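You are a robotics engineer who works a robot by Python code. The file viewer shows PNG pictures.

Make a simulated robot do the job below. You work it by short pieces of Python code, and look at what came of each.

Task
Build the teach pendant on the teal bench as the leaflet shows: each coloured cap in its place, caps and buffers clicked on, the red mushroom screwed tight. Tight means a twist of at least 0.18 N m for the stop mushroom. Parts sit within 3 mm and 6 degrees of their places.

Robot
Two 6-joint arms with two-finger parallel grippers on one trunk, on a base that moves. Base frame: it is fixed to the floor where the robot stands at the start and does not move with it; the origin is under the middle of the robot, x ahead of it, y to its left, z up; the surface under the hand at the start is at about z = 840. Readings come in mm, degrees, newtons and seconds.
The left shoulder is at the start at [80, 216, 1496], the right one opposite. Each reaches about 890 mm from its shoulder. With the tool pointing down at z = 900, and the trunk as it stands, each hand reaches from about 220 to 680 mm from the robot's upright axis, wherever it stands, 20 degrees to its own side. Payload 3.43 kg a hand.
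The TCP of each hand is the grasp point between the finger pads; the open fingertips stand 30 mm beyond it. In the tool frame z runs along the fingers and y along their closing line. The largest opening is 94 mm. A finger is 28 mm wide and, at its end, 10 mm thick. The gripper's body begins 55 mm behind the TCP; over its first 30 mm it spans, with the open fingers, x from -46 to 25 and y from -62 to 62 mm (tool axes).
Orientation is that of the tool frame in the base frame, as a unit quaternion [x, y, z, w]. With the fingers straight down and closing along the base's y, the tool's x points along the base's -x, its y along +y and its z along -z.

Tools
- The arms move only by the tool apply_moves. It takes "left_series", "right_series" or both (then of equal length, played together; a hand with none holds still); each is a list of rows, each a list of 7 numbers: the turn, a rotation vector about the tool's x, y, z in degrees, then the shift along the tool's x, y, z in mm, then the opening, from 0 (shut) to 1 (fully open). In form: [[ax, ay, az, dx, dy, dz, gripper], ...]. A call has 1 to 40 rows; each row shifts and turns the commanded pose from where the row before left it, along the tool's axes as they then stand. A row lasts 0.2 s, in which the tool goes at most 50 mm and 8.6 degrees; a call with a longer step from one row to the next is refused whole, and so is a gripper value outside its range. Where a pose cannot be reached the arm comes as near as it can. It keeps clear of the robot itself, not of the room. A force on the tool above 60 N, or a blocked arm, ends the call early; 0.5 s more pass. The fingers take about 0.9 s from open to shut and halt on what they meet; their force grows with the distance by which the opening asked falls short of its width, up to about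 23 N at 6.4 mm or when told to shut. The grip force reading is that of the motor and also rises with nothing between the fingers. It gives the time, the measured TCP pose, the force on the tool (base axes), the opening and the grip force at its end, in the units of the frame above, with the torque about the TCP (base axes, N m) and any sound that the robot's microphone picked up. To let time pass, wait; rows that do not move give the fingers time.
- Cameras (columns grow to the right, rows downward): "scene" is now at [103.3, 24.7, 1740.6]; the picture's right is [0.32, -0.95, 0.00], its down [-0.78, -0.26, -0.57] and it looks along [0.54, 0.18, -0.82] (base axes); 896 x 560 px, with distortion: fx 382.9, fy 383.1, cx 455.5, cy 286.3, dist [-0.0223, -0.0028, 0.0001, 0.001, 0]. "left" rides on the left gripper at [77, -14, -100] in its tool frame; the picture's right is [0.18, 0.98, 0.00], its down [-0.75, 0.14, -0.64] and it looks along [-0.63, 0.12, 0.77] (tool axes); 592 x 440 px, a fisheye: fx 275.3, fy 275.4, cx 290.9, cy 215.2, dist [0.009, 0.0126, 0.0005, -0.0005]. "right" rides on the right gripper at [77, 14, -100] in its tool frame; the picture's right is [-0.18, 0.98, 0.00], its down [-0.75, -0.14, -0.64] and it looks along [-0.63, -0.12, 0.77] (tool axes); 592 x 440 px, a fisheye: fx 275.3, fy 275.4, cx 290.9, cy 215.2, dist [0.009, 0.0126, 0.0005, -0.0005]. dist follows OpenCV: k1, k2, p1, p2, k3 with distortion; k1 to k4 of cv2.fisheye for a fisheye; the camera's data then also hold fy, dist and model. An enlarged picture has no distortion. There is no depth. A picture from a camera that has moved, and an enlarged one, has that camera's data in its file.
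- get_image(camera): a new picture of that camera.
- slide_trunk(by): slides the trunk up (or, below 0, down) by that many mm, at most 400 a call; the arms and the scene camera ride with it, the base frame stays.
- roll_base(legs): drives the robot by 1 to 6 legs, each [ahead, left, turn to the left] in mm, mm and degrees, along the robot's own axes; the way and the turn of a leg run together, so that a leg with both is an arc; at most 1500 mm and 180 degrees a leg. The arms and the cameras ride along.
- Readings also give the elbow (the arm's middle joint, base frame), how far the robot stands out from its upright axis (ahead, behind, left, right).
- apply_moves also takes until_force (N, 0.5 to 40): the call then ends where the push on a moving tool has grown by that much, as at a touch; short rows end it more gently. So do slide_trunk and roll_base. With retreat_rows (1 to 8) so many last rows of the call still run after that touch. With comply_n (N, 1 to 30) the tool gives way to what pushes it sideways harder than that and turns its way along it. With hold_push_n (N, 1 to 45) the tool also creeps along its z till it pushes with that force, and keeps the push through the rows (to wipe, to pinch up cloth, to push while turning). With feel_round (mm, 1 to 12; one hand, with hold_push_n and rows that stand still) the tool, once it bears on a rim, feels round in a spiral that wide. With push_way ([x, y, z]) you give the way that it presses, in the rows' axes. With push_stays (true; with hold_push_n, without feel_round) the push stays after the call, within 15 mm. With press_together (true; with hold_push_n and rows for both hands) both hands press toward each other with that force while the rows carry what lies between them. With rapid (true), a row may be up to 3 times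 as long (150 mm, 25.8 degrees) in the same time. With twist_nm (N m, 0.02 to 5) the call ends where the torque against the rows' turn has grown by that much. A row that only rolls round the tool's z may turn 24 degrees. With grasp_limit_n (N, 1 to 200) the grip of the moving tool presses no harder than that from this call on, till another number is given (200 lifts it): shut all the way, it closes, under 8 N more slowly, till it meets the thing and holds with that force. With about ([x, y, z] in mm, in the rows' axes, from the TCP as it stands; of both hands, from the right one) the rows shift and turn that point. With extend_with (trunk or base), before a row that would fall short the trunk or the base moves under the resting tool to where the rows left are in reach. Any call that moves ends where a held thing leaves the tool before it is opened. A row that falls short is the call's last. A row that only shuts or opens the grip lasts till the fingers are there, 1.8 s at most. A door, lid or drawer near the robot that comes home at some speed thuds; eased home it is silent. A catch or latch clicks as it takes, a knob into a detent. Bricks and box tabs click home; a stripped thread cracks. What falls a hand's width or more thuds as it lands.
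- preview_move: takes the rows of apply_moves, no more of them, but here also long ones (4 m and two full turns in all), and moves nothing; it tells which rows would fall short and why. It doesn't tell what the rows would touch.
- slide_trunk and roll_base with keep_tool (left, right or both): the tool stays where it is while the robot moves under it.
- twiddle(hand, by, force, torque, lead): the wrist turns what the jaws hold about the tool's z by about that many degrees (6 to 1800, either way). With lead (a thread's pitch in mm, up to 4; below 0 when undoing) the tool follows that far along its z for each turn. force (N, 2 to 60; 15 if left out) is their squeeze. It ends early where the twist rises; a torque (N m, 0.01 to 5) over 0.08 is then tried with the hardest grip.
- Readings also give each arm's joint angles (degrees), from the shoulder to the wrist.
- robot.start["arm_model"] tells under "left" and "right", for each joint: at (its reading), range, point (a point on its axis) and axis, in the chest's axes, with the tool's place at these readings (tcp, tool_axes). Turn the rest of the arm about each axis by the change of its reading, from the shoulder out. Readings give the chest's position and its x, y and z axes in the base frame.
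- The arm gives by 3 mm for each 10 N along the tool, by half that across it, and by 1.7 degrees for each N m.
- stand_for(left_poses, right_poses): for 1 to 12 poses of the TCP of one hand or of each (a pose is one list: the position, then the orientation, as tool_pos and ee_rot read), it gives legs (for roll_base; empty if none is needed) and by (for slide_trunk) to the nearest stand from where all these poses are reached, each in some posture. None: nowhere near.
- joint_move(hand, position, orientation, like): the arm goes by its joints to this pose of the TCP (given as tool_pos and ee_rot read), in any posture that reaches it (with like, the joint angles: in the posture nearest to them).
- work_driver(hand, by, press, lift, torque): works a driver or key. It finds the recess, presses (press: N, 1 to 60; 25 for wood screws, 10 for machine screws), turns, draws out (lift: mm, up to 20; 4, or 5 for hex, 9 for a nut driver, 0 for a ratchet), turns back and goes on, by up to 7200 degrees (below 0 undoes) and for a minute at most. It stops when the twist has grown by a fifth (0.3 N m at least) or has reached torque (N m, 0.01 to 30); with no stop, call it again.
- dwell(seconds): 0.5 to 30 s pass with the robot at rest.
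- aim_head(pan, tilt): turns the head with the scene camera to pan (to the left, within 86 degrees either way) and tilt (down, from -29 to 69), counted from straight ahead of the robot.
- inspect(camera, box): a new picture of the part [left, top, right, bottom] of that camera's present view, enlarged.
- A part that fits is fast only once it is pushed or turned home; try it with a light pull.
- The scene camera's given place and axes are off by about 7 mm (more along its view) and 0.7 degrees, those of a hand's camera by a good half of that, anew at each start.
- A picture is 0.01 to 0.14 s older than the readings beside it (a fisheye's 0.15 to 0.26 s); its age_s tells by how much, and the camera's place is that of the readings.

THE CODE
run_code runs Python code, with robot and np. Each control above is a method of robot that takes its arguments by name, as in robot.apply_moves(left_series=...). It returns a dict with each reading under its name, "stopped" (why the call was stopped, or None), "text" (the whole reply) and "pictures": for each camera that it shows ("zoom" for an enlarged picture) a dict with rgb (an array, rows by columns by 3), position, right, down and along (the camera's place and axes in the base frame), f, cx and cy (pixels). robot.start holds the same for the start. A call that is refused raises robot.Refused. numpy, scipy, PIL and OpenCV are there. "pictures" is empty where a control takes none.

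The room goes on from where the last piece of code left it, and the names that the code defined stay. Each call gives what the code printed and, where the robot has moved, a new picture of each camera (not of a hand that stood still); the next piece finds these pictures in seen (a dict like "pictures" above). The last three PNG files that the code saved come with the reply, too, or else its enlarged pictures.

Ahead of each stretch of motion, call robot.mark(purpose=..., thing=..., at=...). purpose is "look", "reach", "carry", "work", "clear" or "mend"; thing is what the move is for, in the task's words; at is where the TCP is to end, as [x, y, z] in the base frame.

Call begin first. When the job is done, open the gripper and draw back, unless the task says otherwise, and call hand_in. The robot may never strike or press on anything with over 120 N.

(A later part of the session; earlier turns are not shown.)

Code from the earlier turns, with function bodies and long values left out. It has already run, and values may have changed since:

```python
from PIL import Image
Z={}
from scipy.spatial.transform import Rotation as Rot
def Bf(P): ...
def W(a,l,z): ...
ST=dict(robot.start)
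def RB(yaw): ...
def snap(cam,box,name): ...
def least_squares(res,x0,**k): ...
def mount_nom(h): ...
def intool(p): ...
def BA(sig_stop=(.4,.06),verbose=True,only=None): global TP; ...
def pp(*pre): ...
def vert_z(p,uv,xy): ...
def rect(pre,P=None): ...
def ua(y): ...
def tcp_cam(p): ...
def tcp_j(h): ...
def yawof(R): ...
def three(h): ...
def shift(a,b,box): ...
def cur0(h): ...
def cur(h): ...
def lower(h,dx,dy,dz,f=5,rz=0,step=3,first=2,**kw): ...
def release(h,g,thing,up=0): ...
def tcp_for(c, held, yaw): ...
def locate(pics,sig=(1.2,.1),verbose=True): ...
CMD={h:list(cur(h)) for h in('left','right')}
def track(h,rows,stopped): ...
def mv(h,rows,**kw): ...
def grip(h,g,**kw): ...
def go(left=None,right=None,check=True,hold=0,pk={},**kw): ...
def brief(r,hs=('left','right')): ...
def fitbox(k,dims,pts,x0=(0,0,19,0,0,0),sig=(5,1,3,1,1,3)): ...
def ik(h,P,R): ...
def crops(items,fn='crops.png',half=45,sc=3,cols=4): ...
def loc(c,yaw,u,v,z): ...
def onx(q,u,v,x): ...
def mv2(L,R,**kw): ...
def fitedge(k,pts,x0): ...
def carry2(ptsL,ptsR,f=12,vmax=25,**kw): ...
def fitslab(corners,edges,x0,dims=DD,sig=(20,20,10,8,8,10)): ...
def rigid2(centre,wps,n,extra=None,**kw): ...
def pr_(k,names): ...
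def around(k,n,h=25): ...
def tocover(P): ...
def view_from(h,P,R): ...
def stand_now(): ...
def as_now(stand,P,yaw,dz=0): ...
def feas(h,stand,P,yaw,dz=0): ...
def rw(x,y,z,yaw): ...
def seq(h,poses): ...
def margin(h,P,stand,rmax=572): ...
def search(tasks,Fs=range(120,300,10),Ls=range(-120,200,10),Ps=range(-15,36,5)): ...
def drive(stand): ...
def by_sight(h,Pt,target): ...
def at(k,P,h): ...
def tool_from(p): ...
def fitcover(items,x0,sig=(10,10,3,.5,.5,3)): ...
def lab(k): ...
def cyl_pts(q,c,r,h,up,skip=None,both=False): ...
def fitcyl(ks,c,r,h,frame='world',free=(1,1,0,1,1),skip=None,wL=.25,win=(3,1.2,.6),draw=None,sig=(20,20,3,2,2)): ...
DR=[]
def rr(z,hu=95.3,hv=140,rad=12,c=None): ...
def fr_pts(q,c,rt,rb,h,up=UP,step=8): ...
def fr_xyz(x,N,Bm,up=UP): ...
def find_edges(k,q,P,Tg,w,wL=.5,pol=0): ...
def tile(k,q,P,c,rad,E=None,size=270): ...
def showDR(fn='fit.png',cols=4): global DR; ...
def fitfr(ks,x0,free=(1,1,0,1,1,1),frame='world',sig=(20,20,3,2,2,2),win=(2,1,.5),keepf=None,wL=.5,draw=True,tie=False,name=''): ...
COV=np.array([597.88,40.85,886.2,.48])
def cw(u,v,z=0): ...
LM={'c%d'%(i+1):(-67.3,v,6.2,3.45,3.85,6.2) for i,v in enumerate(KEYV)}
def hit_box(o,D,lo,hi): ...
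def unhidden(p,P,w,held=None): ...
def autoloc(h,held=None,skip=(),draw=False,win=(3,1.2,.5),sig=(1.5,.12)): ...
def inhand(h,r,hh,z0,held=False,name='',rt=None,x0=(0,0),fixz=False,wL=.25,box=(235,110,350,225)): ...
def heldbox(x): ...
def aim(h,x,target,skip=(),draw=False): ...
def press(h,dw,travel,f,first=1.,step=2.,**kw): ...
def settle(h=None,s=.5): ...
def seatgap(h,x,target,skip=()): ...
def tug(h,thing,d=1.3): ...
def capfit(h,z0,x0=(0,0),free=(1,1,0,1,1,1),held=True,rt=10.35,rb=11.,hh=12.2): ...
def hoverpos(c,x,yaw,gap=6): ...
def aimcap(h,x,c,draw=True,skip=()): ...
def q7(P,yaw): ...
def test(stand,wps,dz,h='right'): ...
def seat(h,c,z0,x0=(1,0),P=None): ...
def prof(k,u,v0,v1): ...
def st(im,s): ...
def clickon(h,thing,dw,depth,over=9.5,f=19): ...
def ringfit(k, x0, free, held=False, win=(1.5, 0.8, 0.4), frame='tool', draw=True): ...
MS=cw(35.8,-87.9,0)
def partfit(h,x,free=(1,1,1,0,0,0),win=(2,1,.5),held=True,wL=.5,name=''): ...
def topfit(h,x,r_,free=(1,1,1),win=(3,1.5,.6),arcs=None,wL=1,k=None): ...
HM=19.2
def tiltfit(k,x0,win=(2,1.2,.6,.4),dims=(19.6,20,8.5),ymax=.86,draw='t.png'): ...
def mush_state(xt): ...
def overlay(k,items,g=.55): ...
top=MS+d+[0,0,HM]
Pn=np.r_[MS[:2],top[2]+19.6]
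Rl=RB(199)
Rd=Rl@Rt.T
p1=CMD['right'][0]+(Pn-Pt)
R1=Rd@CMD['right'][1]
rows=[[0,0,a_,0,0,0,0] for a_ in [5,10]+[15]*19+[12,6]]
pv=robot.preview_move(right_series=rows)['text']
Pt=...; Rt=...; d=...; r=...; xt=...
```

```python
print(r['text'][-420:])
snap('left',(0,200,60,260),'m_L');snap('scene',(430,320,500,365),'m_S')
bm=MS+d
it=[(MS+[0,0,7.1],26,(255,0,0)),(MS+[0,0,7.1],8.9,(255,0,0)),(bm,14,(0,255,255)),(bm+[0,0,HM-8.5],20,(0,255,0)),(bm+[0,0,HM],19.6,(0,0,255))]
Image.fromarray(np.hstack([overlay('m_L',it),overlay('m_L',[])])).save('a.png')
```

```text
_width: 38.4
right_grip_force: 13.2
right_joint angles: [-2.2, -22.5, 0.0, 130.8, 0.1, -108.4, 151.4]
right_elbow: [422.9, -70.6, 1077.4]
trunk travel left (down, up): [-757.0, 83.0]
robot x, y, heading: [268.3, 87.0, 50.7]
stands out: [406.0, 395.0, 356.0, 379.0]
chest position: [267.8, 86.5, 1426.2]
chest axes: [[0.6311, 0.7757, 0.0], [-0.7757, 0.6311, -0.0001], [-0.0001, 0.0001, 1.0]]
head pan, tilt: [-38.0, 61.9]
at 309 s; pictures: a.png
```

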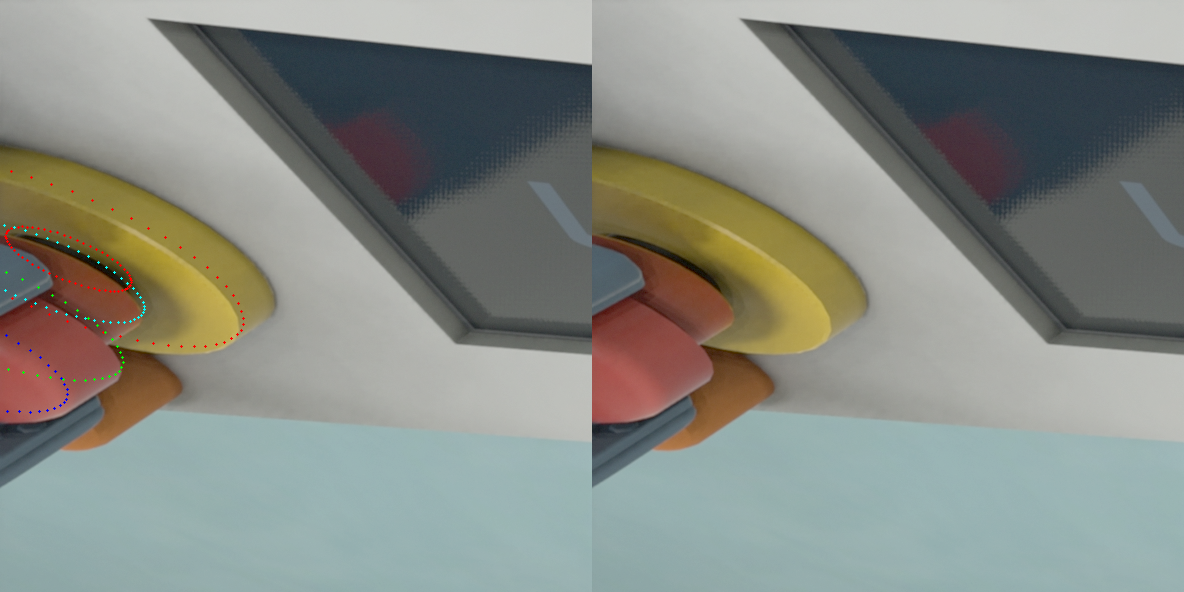

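```python
def stroke(back=318,fwd=None):
    robot.mark(purpose='work',thing='red mushroom',at=(cur('right')[0]+[0,0,-1.4]).tolist())
    w=np.array([.4,.8]+[1]*12+[.75,.35]);w=w/w.sum()*back
    rows=[[0,0,0,0,0,0,.49]]+[[0,0,-a_,0,0,0,.49] for a_ in w]+[[0,0,0,0,0,0,.49],[0,0,0,0,0,0,0]]
    pv=robot.preview_move(right_series=rows)['text']
    if 'every row' not in pv: print(pv);return None
    r=mv('right',rows)
    if r['stopped']: return r
    w=np.array([.35,.7]+[1]*17+[.75,.35]);w=w/w.sum()*(fwd or back)
    r=mv('right',[[0,0,a_,0,0,0,0] for a_ in w],hold_push_n=3,twist_nm=.12);return r
r=stroke()
snap('right',(240,118,348,226),'m_in');xt=tiltfit('m_in',[0,0,19.5,0,0])
Pt,Rt,aw,bt,d=mush_state(xt)
```

```text
t=314.2 right B=[635.  -46.8 935.9] yaw=-161.21 tilt=[0.07 0.13] F=[ 0.7 -0.1  0.6] T=[ 0.02 -0.06 -0.02] w=38.6 gf=11.1 
t=318.9 right B=[633.9 -46.9 934.5] yaw=-119.49 tilt=[ 0.16 -0.04] F=[-1.3  0.4  3.9] T=[-0.02 -0.    0.03] w=38.6 gf=11.0 
tilt fit [-0.13 -0.09 18.86  0.38 -0.3 ] 78 0.32
loc right [633.56 -49.29 933.03] yaw -118.60 tilt [0.23 0.59] d [-1.58  0.99  1.71  0.54  0.33 -0.78] {'bfr': (37, 0.24), 'k1': (8, 0.16), 'k2': (28, 0.22), 'k3': (86, 0.14), 'k4': (87, 0.06), 'k5': (64, 0.14), 'k6': (16, 0.13), 'of': (19, 0.22), 'on': (62, 0.07), 'wf': (4, 0.17), 'wn': (33, 0.14)}
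axis tilt [-0.25  0.51] bottom rel stem foot [-1.01 -2.25  9.27]
at 319 s; pictures: scene, t.png
```

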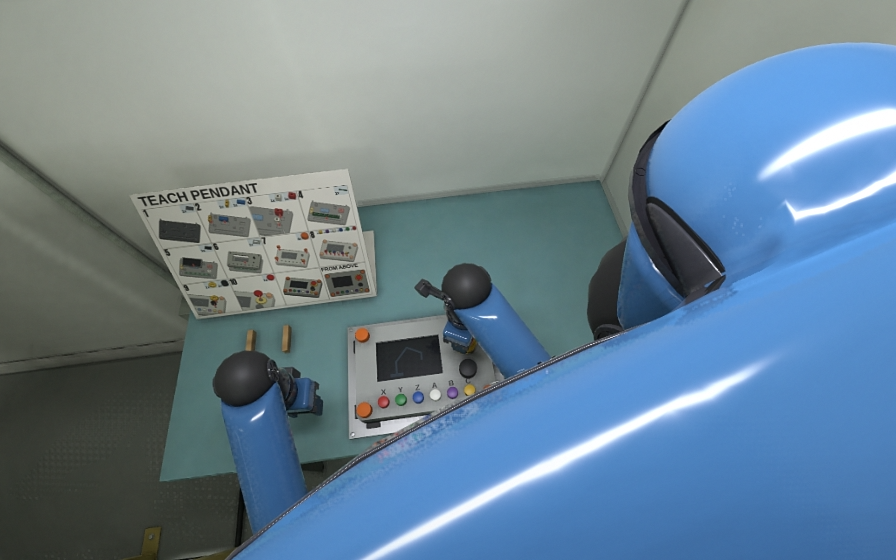

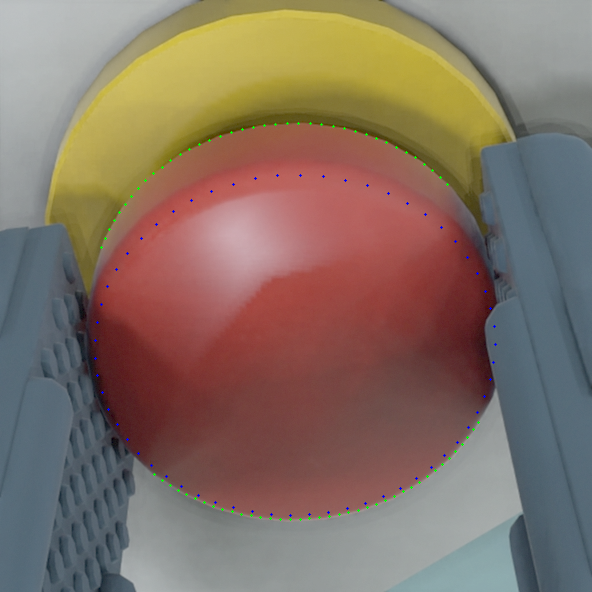

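```python
r=settle('right')
snap('right',(240,118,348,226),'m_in');xt=tiltfit('m_in',xt)
Pt,Rt,aw,bt,d=mush_state(xt)
PtL,RtL,_=autoloc('left');snap('left',(0,200,60,260),'m_L')
bm=MS+d
it=[(MS+[0,0,7.1],26,(255,0,0)),(bm,14,(0,255,255)),(bm+[0,0,HM-8.5],20,(0,255,0)),(bm+[0,0,HM],19.6,(0,0,255))]
Image.fromarray(np.hstack([overlay('m_L',it),overlay('m_L',[])])).save('a.png')
```

```text
t=319.4 right B=[634.1 -46.9 934.4] yaw=-119.54 tilt=[ 0.15 -0.04] F=[-2.5  0.6  3.4] T=[ 0.    0.01 -0.01] w=38.6 gf=11.5 
tilt fit [-0.14 -0.1  18.87  0.3  -0.26] 78 0.34
loc right [634.62 -47.14 933.41] yaw -119.35 tilt [0.16 0.02] d [-1.8  -1.57 -0.1   0.07  0.1  -0.02] {'bfr': (62, 0.1), 'k1': (14, 0.05), 'k2': (49, 0.05), 'k3': (90, 0.05), 'k4': (89, 0.05), 'k5': (62, 0.05), 'k6': (13, 0.15), 'of': (30, 0.17), 'on': (60, 0.05), 'wf': (8, 0.27), 'wn': (37, 0.11)}
axis tilt [-0.23 -0.06] bottom rel stem foot [ 0.03 -0.48  9.64]
loc left [529.69 264.69 942.63] yaw -2.35 tilt [-0.28  0.04] d [ 0.75 -2.83 -0.54  0.03  0.2  -0.02] {'bnl': (59, 0.12), 'k1': (51, 0.06), 'k2': (42, 0.05), 'k3': (27, 0.05), 'k4': (1, 0.05), 'of': (2, 0.12), 'ol': (31, 0.05), 'on': (23, 0.05), 'ring': (2, 0.12), 'wf': (1, 0.06), 'wl': (12, 0.0), 'wn': (56, 0.05), 'wr': (15, 0.01)}
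at 319 s; pictures: scene, t.png, a.png
```

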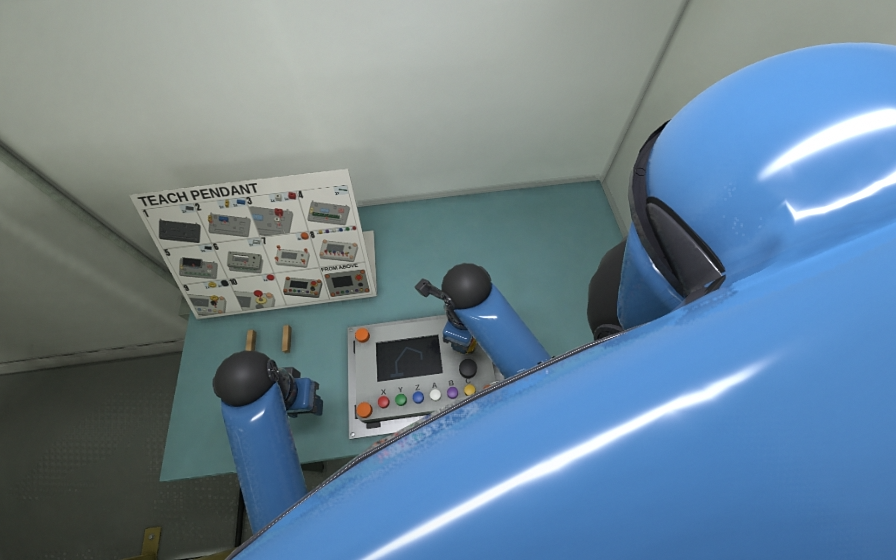

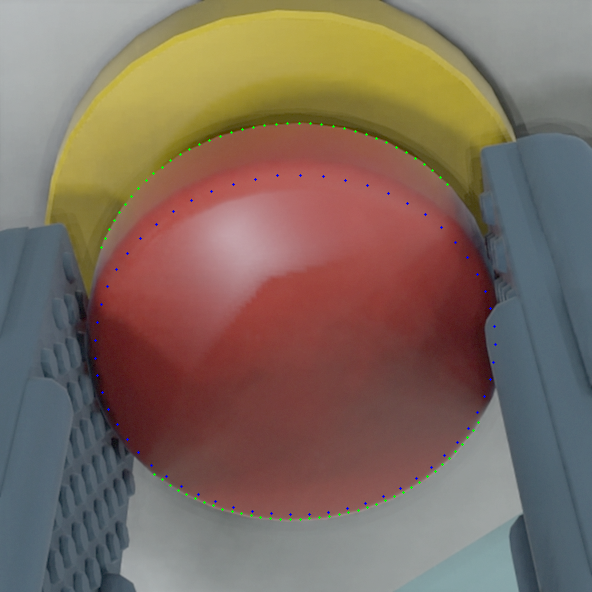

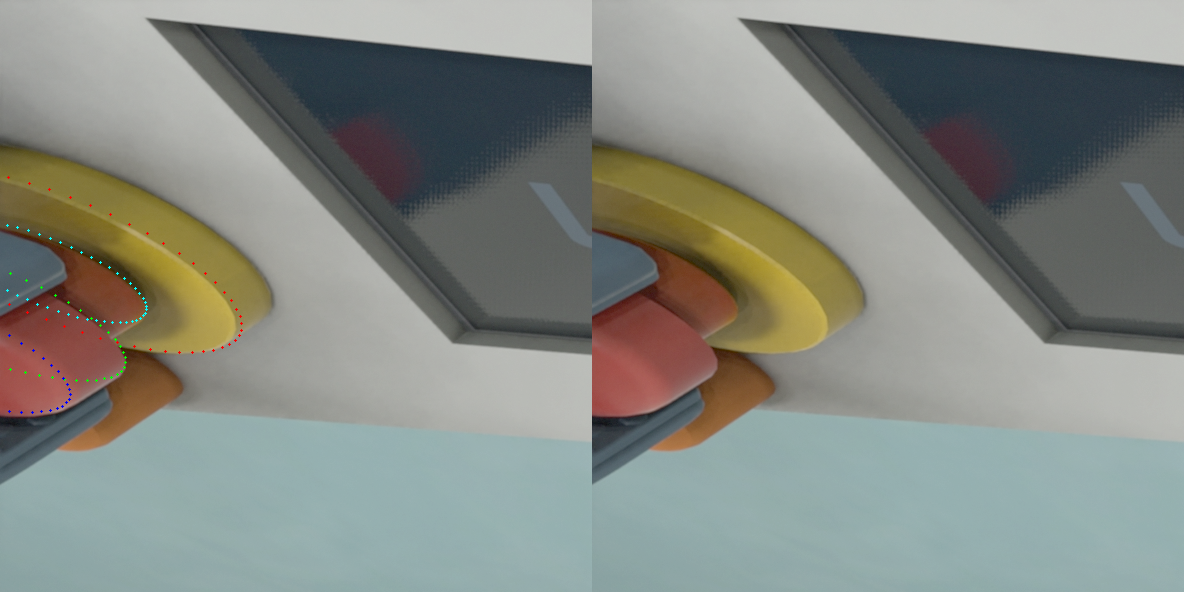

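```python
def stroke(back=318,fwd=None,up=1.8,dw=(0,0)):
    robot.mark(purpose='work',thing='red mushroom',at=(cur('right')[0]+[0,0,-1.4]).tolist())
    w=np.array([.4,.8]+[1]*12+[.75,.35]);w=w/w.sum()*back
    sh=CMD['right'][1].T@W(dw[0],dw[1],up)
    rows=[[0,0,0,0,0,0,.49]]+[[0,0,-w[0],*sh,.49]]+[[0,0,-a_,0,0,0,.49] for a_ in w[1:]]+[[0,0,0,0,0,0,.49],[0,0,0,0,0,0,0]]
    pv=robot.preview_move(right_series=rows)['text']
    if 'every row' not in pv: print(pv);return None
    r=mv('right',rows)
    if r['stopped']: return r
    w=np.array([.35,.7]+[1]*17+[.75,.35]);w=w/w.sum()*(fwd or back)
    r=mv('right',[[0,0,a_,0,0,0,0] for a_ in w],hold_push_n=3,twist_nm=.12);return r
r=stroke(dw=(-.3,.1))
r2=settle('right')
snap('right',(240,118,348,226),'m_in');xt=tiltfit('m_in',[0,0,19.5,0,0])
Pt,Rt,aw,bt,d=mush_state(xt)
```

```text
t=324.5 right B=[634.7 -47.4 935. ] yaw=-161.13 tilt=[-0.05  0.2 ] F=[-1.1  0.7  0.4] T=[ 0.02 -0.01  0.01] w=38.6 gf=13.8 
t=329.0 right B=[634.3 -47.3 933.2] yaw=-119.19 tilt=[ 0.12 -0.1 ] F=[ 0.3 -0.9  3.2] T=[-0.02  0.07  0.02] w=38.6 gf=13.6 
t=329.5 right B=[634.3 -47.3 933.2] yaw=-119.24 tilt=[ 0.12 -0.1 ] F=[-0.  -1.3  3.5] T=[-0.02  0.04  0.01] w=38.6 gf=13.7 
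tilt fit [-0.93 -0.08 19.54  0.4  -0.31] 78 0.29
loc right [634.98 -46.34 932.93] yaw -119.09 tilt [ 0.23 -0.08] d [ 0.04 -0.47  0.35  0.16  0.03  0.04] {'bfr': (59, 0.12), 'k1': (15, 0.1), 'k2': (50, 0.06), 'k3': (90, 0.05), 'k4': (88, 0.05), 'k5': (61, 0.06), 'k6': (12, 0.21), 'of': (31, 0.06), 'on': (60, 0.03), 'wf': (9, 0.27), 'wn': (37, 0.11)}
axis tilt [-0.27 -0.15] bottom rel stem foot [ 0.03 -0.45  8.49]
at 330 s; pictures: scene, t.png
```

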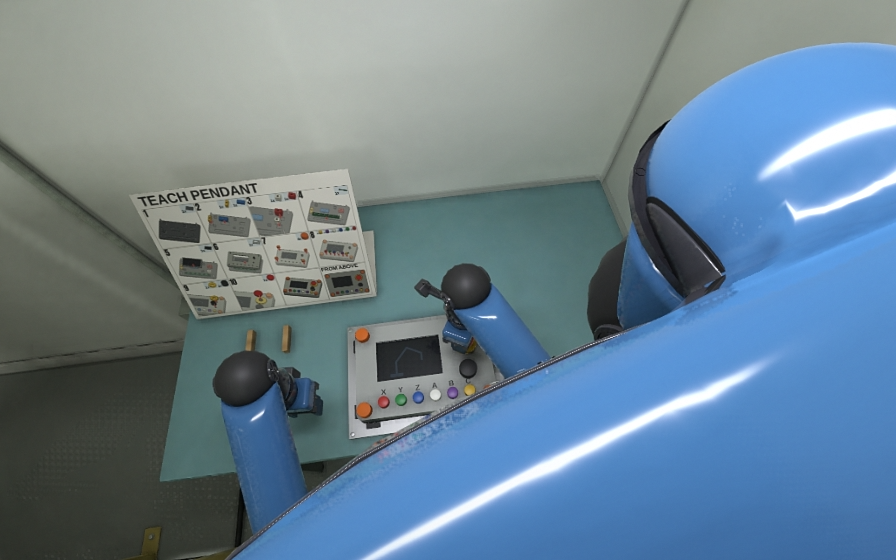

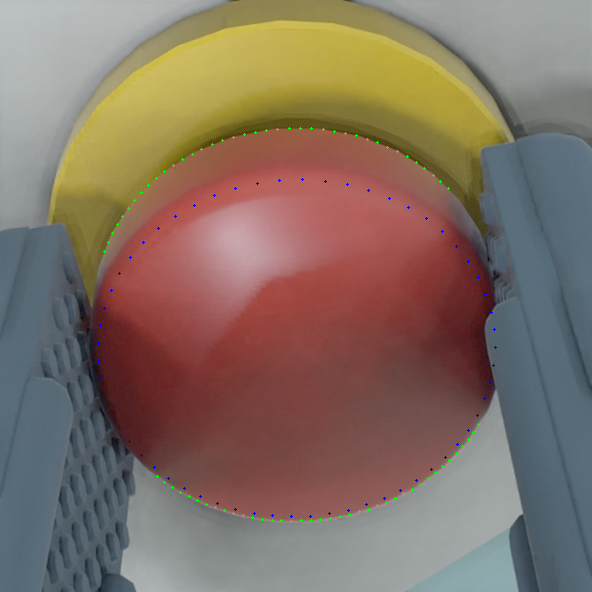

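```python
r=stroke(dw=(-.3,-.3),up=1.5)
r2=settle('right')
snap('right',(240,118,348,226),'m_in');xt=tiltfit('m_in',[0,0,19.5,0,0])
Pt,Rt,aw,bt,d=mush_state(xt)
print(ST['right_joint angles'])
```

```text
t=335.3 right B=[634.5 -47.1 934.8] yaw=-160.98 tilt=[0.05 0.09] F=[-0.2  1.1  0.5] T=[ 0.05 -0.02  0.02] w=38.6 gf=11.0 
t=337.9 right B=[634.3 -48.2 933.4] yaw=68.15 tilt=[0.19 0.01] F=[-0.4 -1.1 -0.2] T=[ 0.01  0.04 -0.19] w=38.6 gf=11.2 stopped in row 11 (right hand): the torque grew by the amount asked; the commanded pose is now the measured one
t=338.4 right B=[634.2 -48.2 933.4] yaw=68.24 tilt=[0.19 0.01] F=[ 0.2 -1.1  0.4] T=[-0.01  0.01 -0.16] w=38.6 gf=11.0 
tilt fit [-2.41 -0.14 19.65 -0.38 -0.21] 78 0.24
loc right [633.8  -48.04 932.81] yaw 68.12 tilt [ 0.27 -0.32] d [ 0.21  0.05  0.99  0.22 -0.19  0.04] {'bfr': (90, 0.13), 'bnr': (7, 0.19), 'k3': (18, 0.16), 'k4': (53, 0.05), 'k5': (70, 0.1), 'k6': (38, 0.24), 'knob': (48, 0.28), 'on': (50, 0.09), 'wf': (3, 0.12), 'wn': (12, 0.35)}
axis tilt [-0.    0.01] bottom rel stem foot [0.51 0.78 8.25]
[-2.4, -22.8, 0.0, 130.5, -0.2, -107.5, -35.6]
at 338 s; pictures: scene, right, t.png
```

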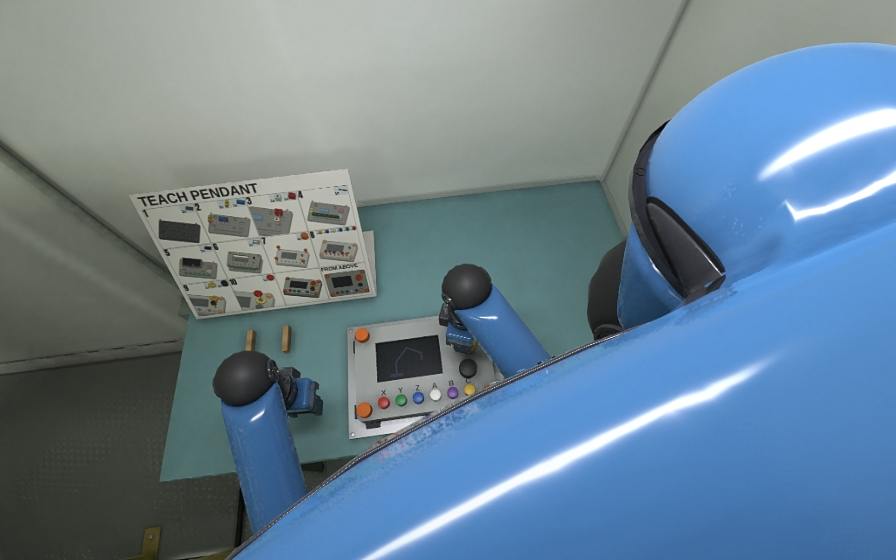

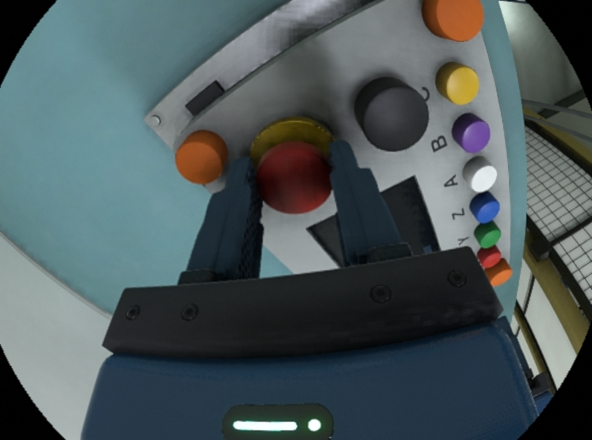

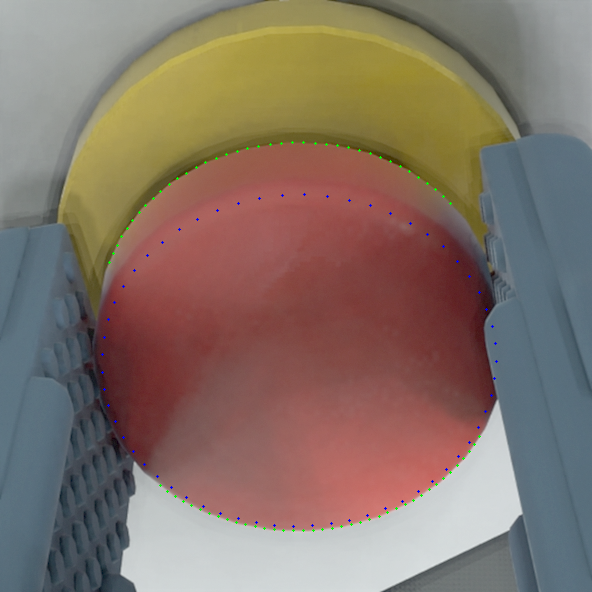

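```python
robot.mark(purpose='work',thing='red mushroom',at=cur('right')[0].tolist())
r=mv('right',[[0,0,0,0,0,0,0]]*2+[[0,0,1.2,0,0,0,0]]*3+[[0,0,0,0,0,0,0]]*3,grasp_limit_n=200)
print(r['right_wrist_torque'])
```

```text
t=340.4 right B=[633.9 -48.4 933.2] yaw=65.28 tilt=[ 0.22 -0.06] F=[-1.1 -0.   0.9] T=[0.01 0.02 0.15] w=37.9 gf=22.2 
[0.0, 0.02, 0.15]
at 340 s; pictures: scene
```

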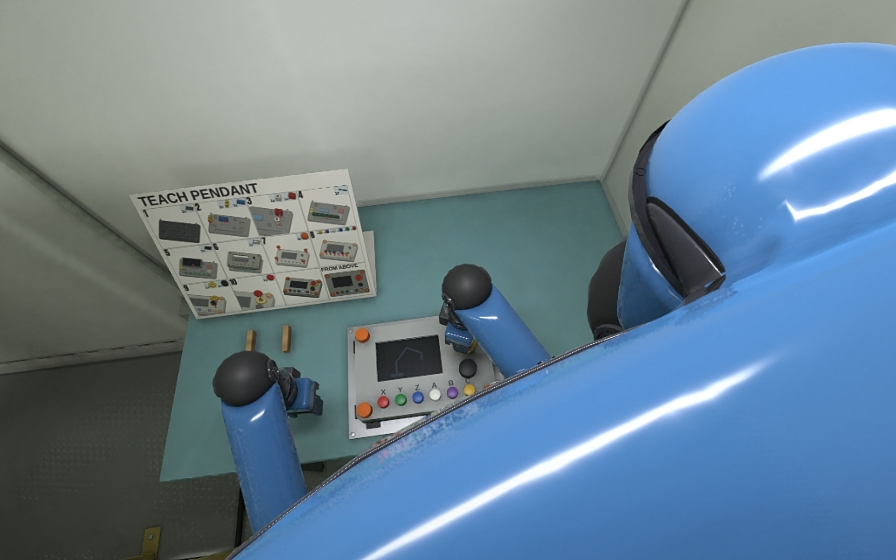

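```python
r=mv('right',[[0,0,1.5,0,0,0,0]]*4+[[0,0,0,0,0,0,0]]*3)
print(r['right_wrist_torque'])
```

```text
t=341.9 right B=[633.8 -47.3 933.7] yaw=59.89 tilt=[ 0.14 -0.23] F=[-2.5 -2.1  1. ] T=[0.02 0.14 0.37] w=37.9 gf=22.0 
[-0.03, 0.14, 0.37]
at 342 s; pictures: scene, right
```

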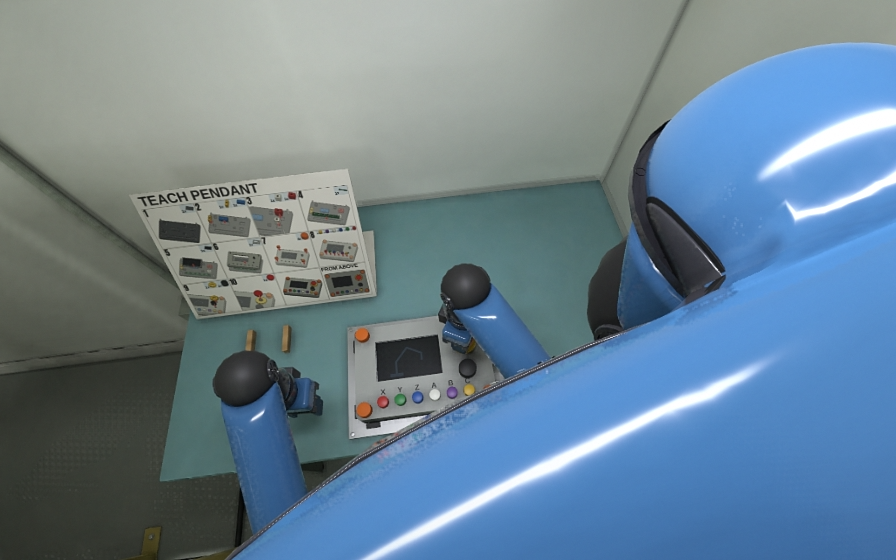

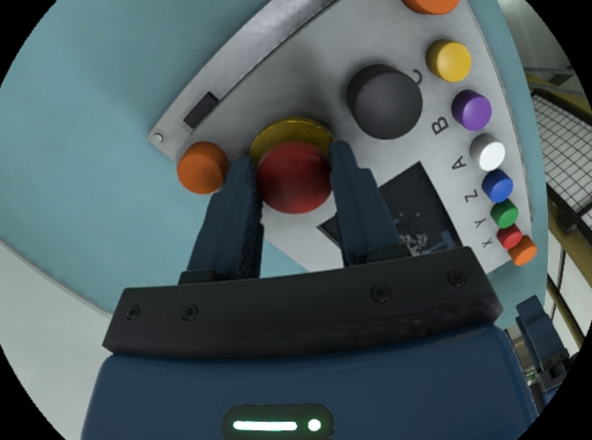

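```python
print(r['text'].count('heard'))
release('right',.54,'red mushroom',up=25)
CMD['right']=list(cur('right'));c=Bf(cur('right')[0])
robot.mark(purpose='clear',thing='red mushroom',at=W(780,-165,958).tolist())
r=go(right=[(W(c[0],c[1],958),CMD['right'][1],.54),(W(780,-165,960),CMD['right'][1],.8)],pk=dict(vmax=35,blend=10),hold=2)
snap('scene',(335,295,515,445),'fin');Image.fromarray(Z['fin']['rgb']).save('fin.png')
```

```text
0
t=342.9 right B=[635.2 -47.4 933.1] yaw=59.07 tilt=[ 0.09 -0.06] F=[0.6 0.2 0.7] T=[-0.   -0.01 -0.01] w=51.0 gf=0.0 
t=346.3 right B=[ 780.9 -165.9  961.4] yaw=59.09 tilt=[ 0.24 -0.16] F=[-1.  -0.7  0.8] T=[-0.    0.02  0.  ] w=75.4 gf=0.0 
 miss {'right': (array([ 0.9, -0.9,  1.4]), array([ 0.18,  0.  , -0.02]))}
at 346 s; pictures: scene, right, fin.png
```

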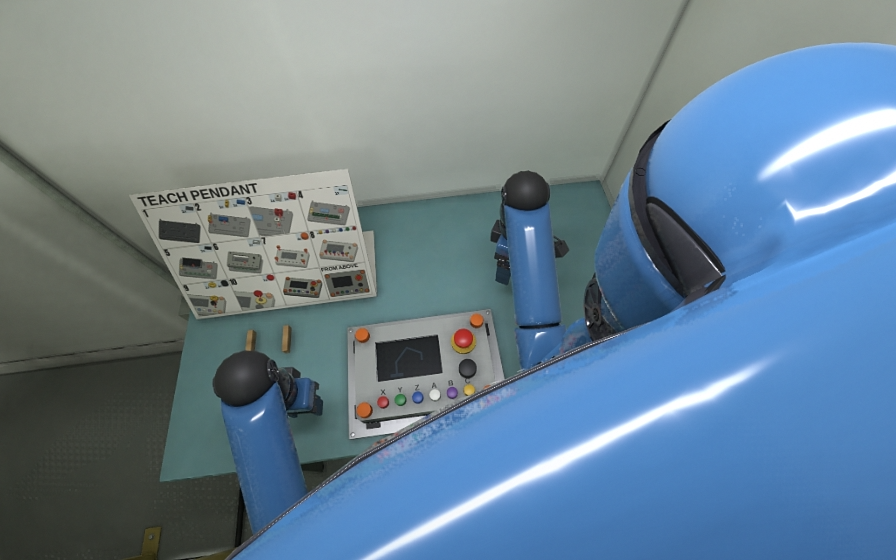

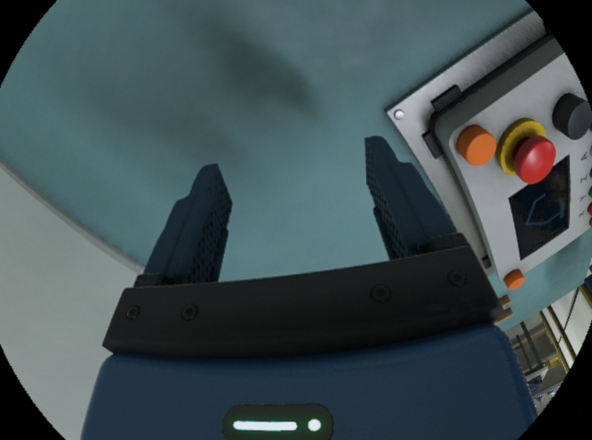

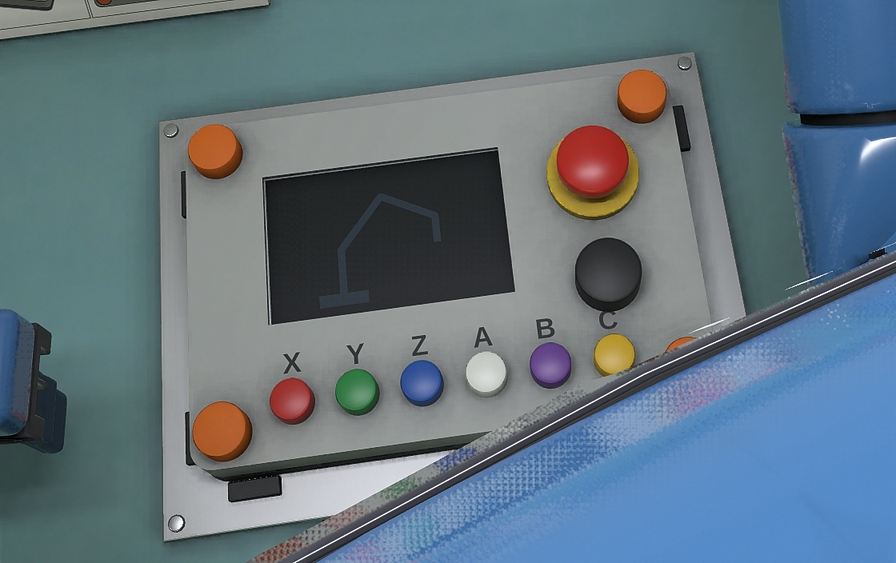

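```python
PtL,RtL,_=autoloc('left');snap('left',(5,85,165,195),'fL')
PtR,RtR,_=autoloc('right');snap('right',(445,75,592,222),'fR')
def lm_items(ns):
    o=[]
    for n in ns:
        l=LM[n];o+=[(cw(*l[:3]),l[3],(0,255,255))]
    return o
A=overlay('fL',lm_items(['bnl','k1','k2','k3','k4']),.7);B=overlay('fR',lm_items(['bfr','knob','ring'])+[(MS+[0,0,7.9+HM],19.6,(0,255,255))],.7)
Image.fromarray(A).save('a.png');Image.fromarray(B).save('b.png')
DR.clear()
for k,ns in(('fL',['bnl','k1','k2','k3']),('fR',['bfr','knob'])):
    for n in ns:
        l=LM[n]
        try:
            x=fitfr([k],np.r_[cw(*l[:3]),l[3:]],free=(0,0,1,0,0,0),win=(1.5,1,.5),wL=.3,draw=False,name=n);print('   above seat %.2f'%(x[2]-l[5]-COV[2]))
        except Exception as e: print(n,e)
snap('scene',(305,255,385,310),'lf_fin');Image.fromarray(Z['lf_fin']['rgb']).save('c.png')
```

```text
loc left [530.35 264.19 942.73] yaw -2.56 tilt [-0.25  0.04] d [-0.59 -0.79 -0.21  0.06  0.08  0.14] {'bnl': (58, 0.16), 'k1': (51, 0.05), 'k2': (42, 0.03), 'k3': (27, 0.0), 'k4': (1, 0.1), 'of': (1, 0.01), 'ol': (31, 0.06), 'on': (23, 0.01), 'ring': (2, 0.09), 'wf': (1, 0.12), 'wl': (12, 0.06), 'wn': (56, 0.05), 'wr': (16, 0.19)}
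loc right [ 780.88 -165.73  960.09] yaw 59.52 tilt [ 0.35 -0.28] d [ 0.88 -0.54  1.15 -0.03  0.11 -0.28] {'bfr': (69, 0.21), 'of': (20, 0.08), 'or': (21, 0.13), 'ring': (34, 0.16), 'wf': (4, 0.14), 'wr': (11, 0.05)}
bnl world [518.9  161.92 901.02] rt,rb,h [13.72 13.72 14.7 ] n 72 med 1.48 bad 5
   above seat 0.62
k1 world [529.87 125.18 897.99] rt,rb,h [10.35 11.   12.2 ] n 70 med 0.49 bad 1
   above seat 0.09
k2 world [530.16  91.18 898.08] rt,rb,h [10.35 11.   12.2 ] n 72 med 0.48 bad 0
   above seat 0.18
k3 world [530.44  57.24 898.07] rt,rb,h [10.35 11.   12.2 ] n 66 med 0.49 bad 2
   above seat 0.17
bfr world [676.01 -79.93 899.92] rt,rb,h [13.72 13.72 14.7 ] n 67 med 1.0 bad 1
   above seat -0.48
knob world [574.62 -47.25 904.57] rt,rb,h [17.32 18.   19.1 ] n 70 med 0.53 bad 1
   above seat -0.23
at 346 s; pictures: a.png, b.png, c.png
```

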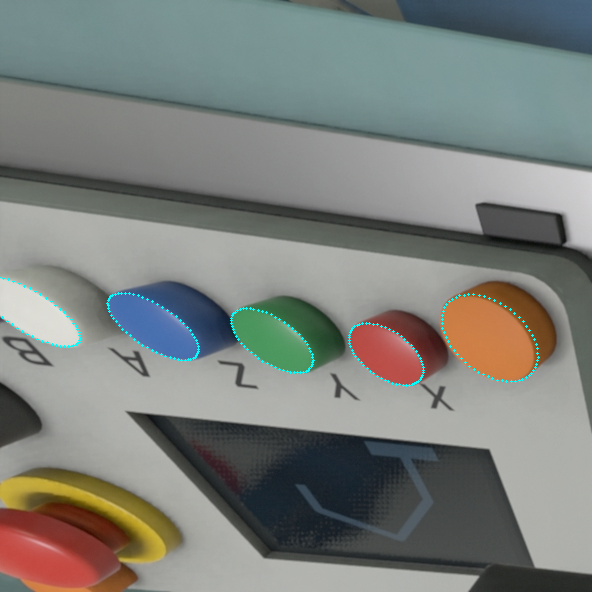

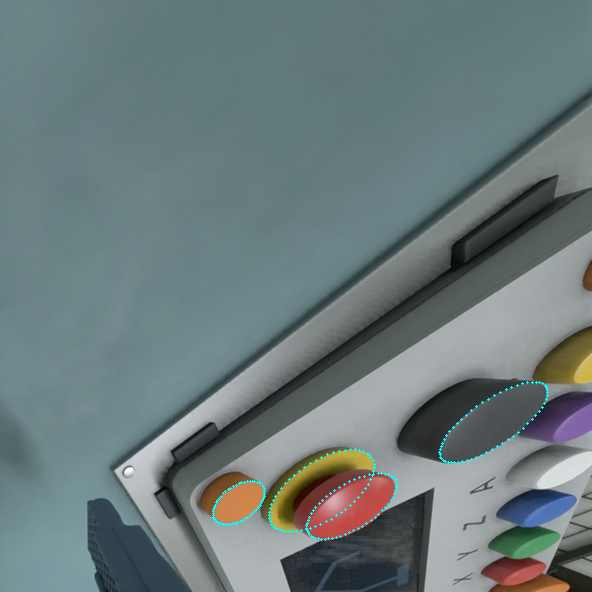

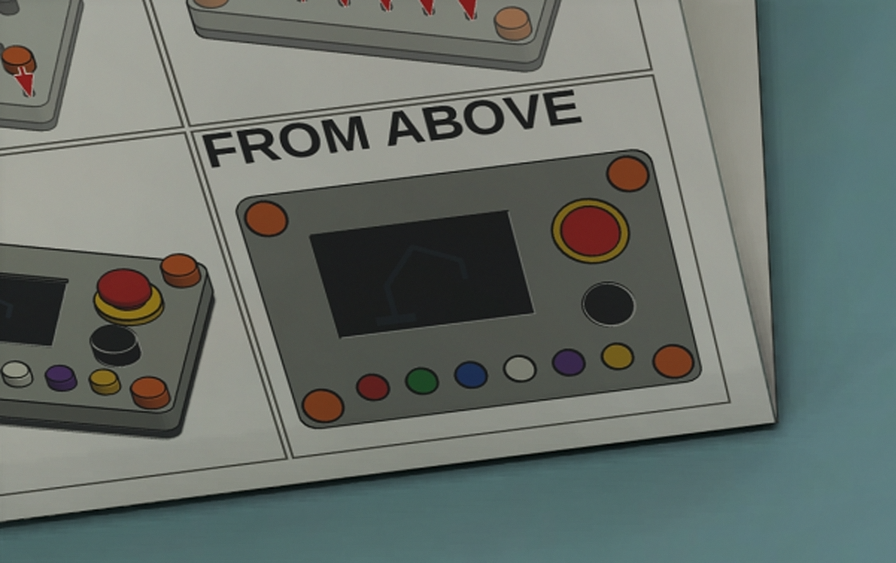

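Request:
hand_in()

```text
Handed in.
```

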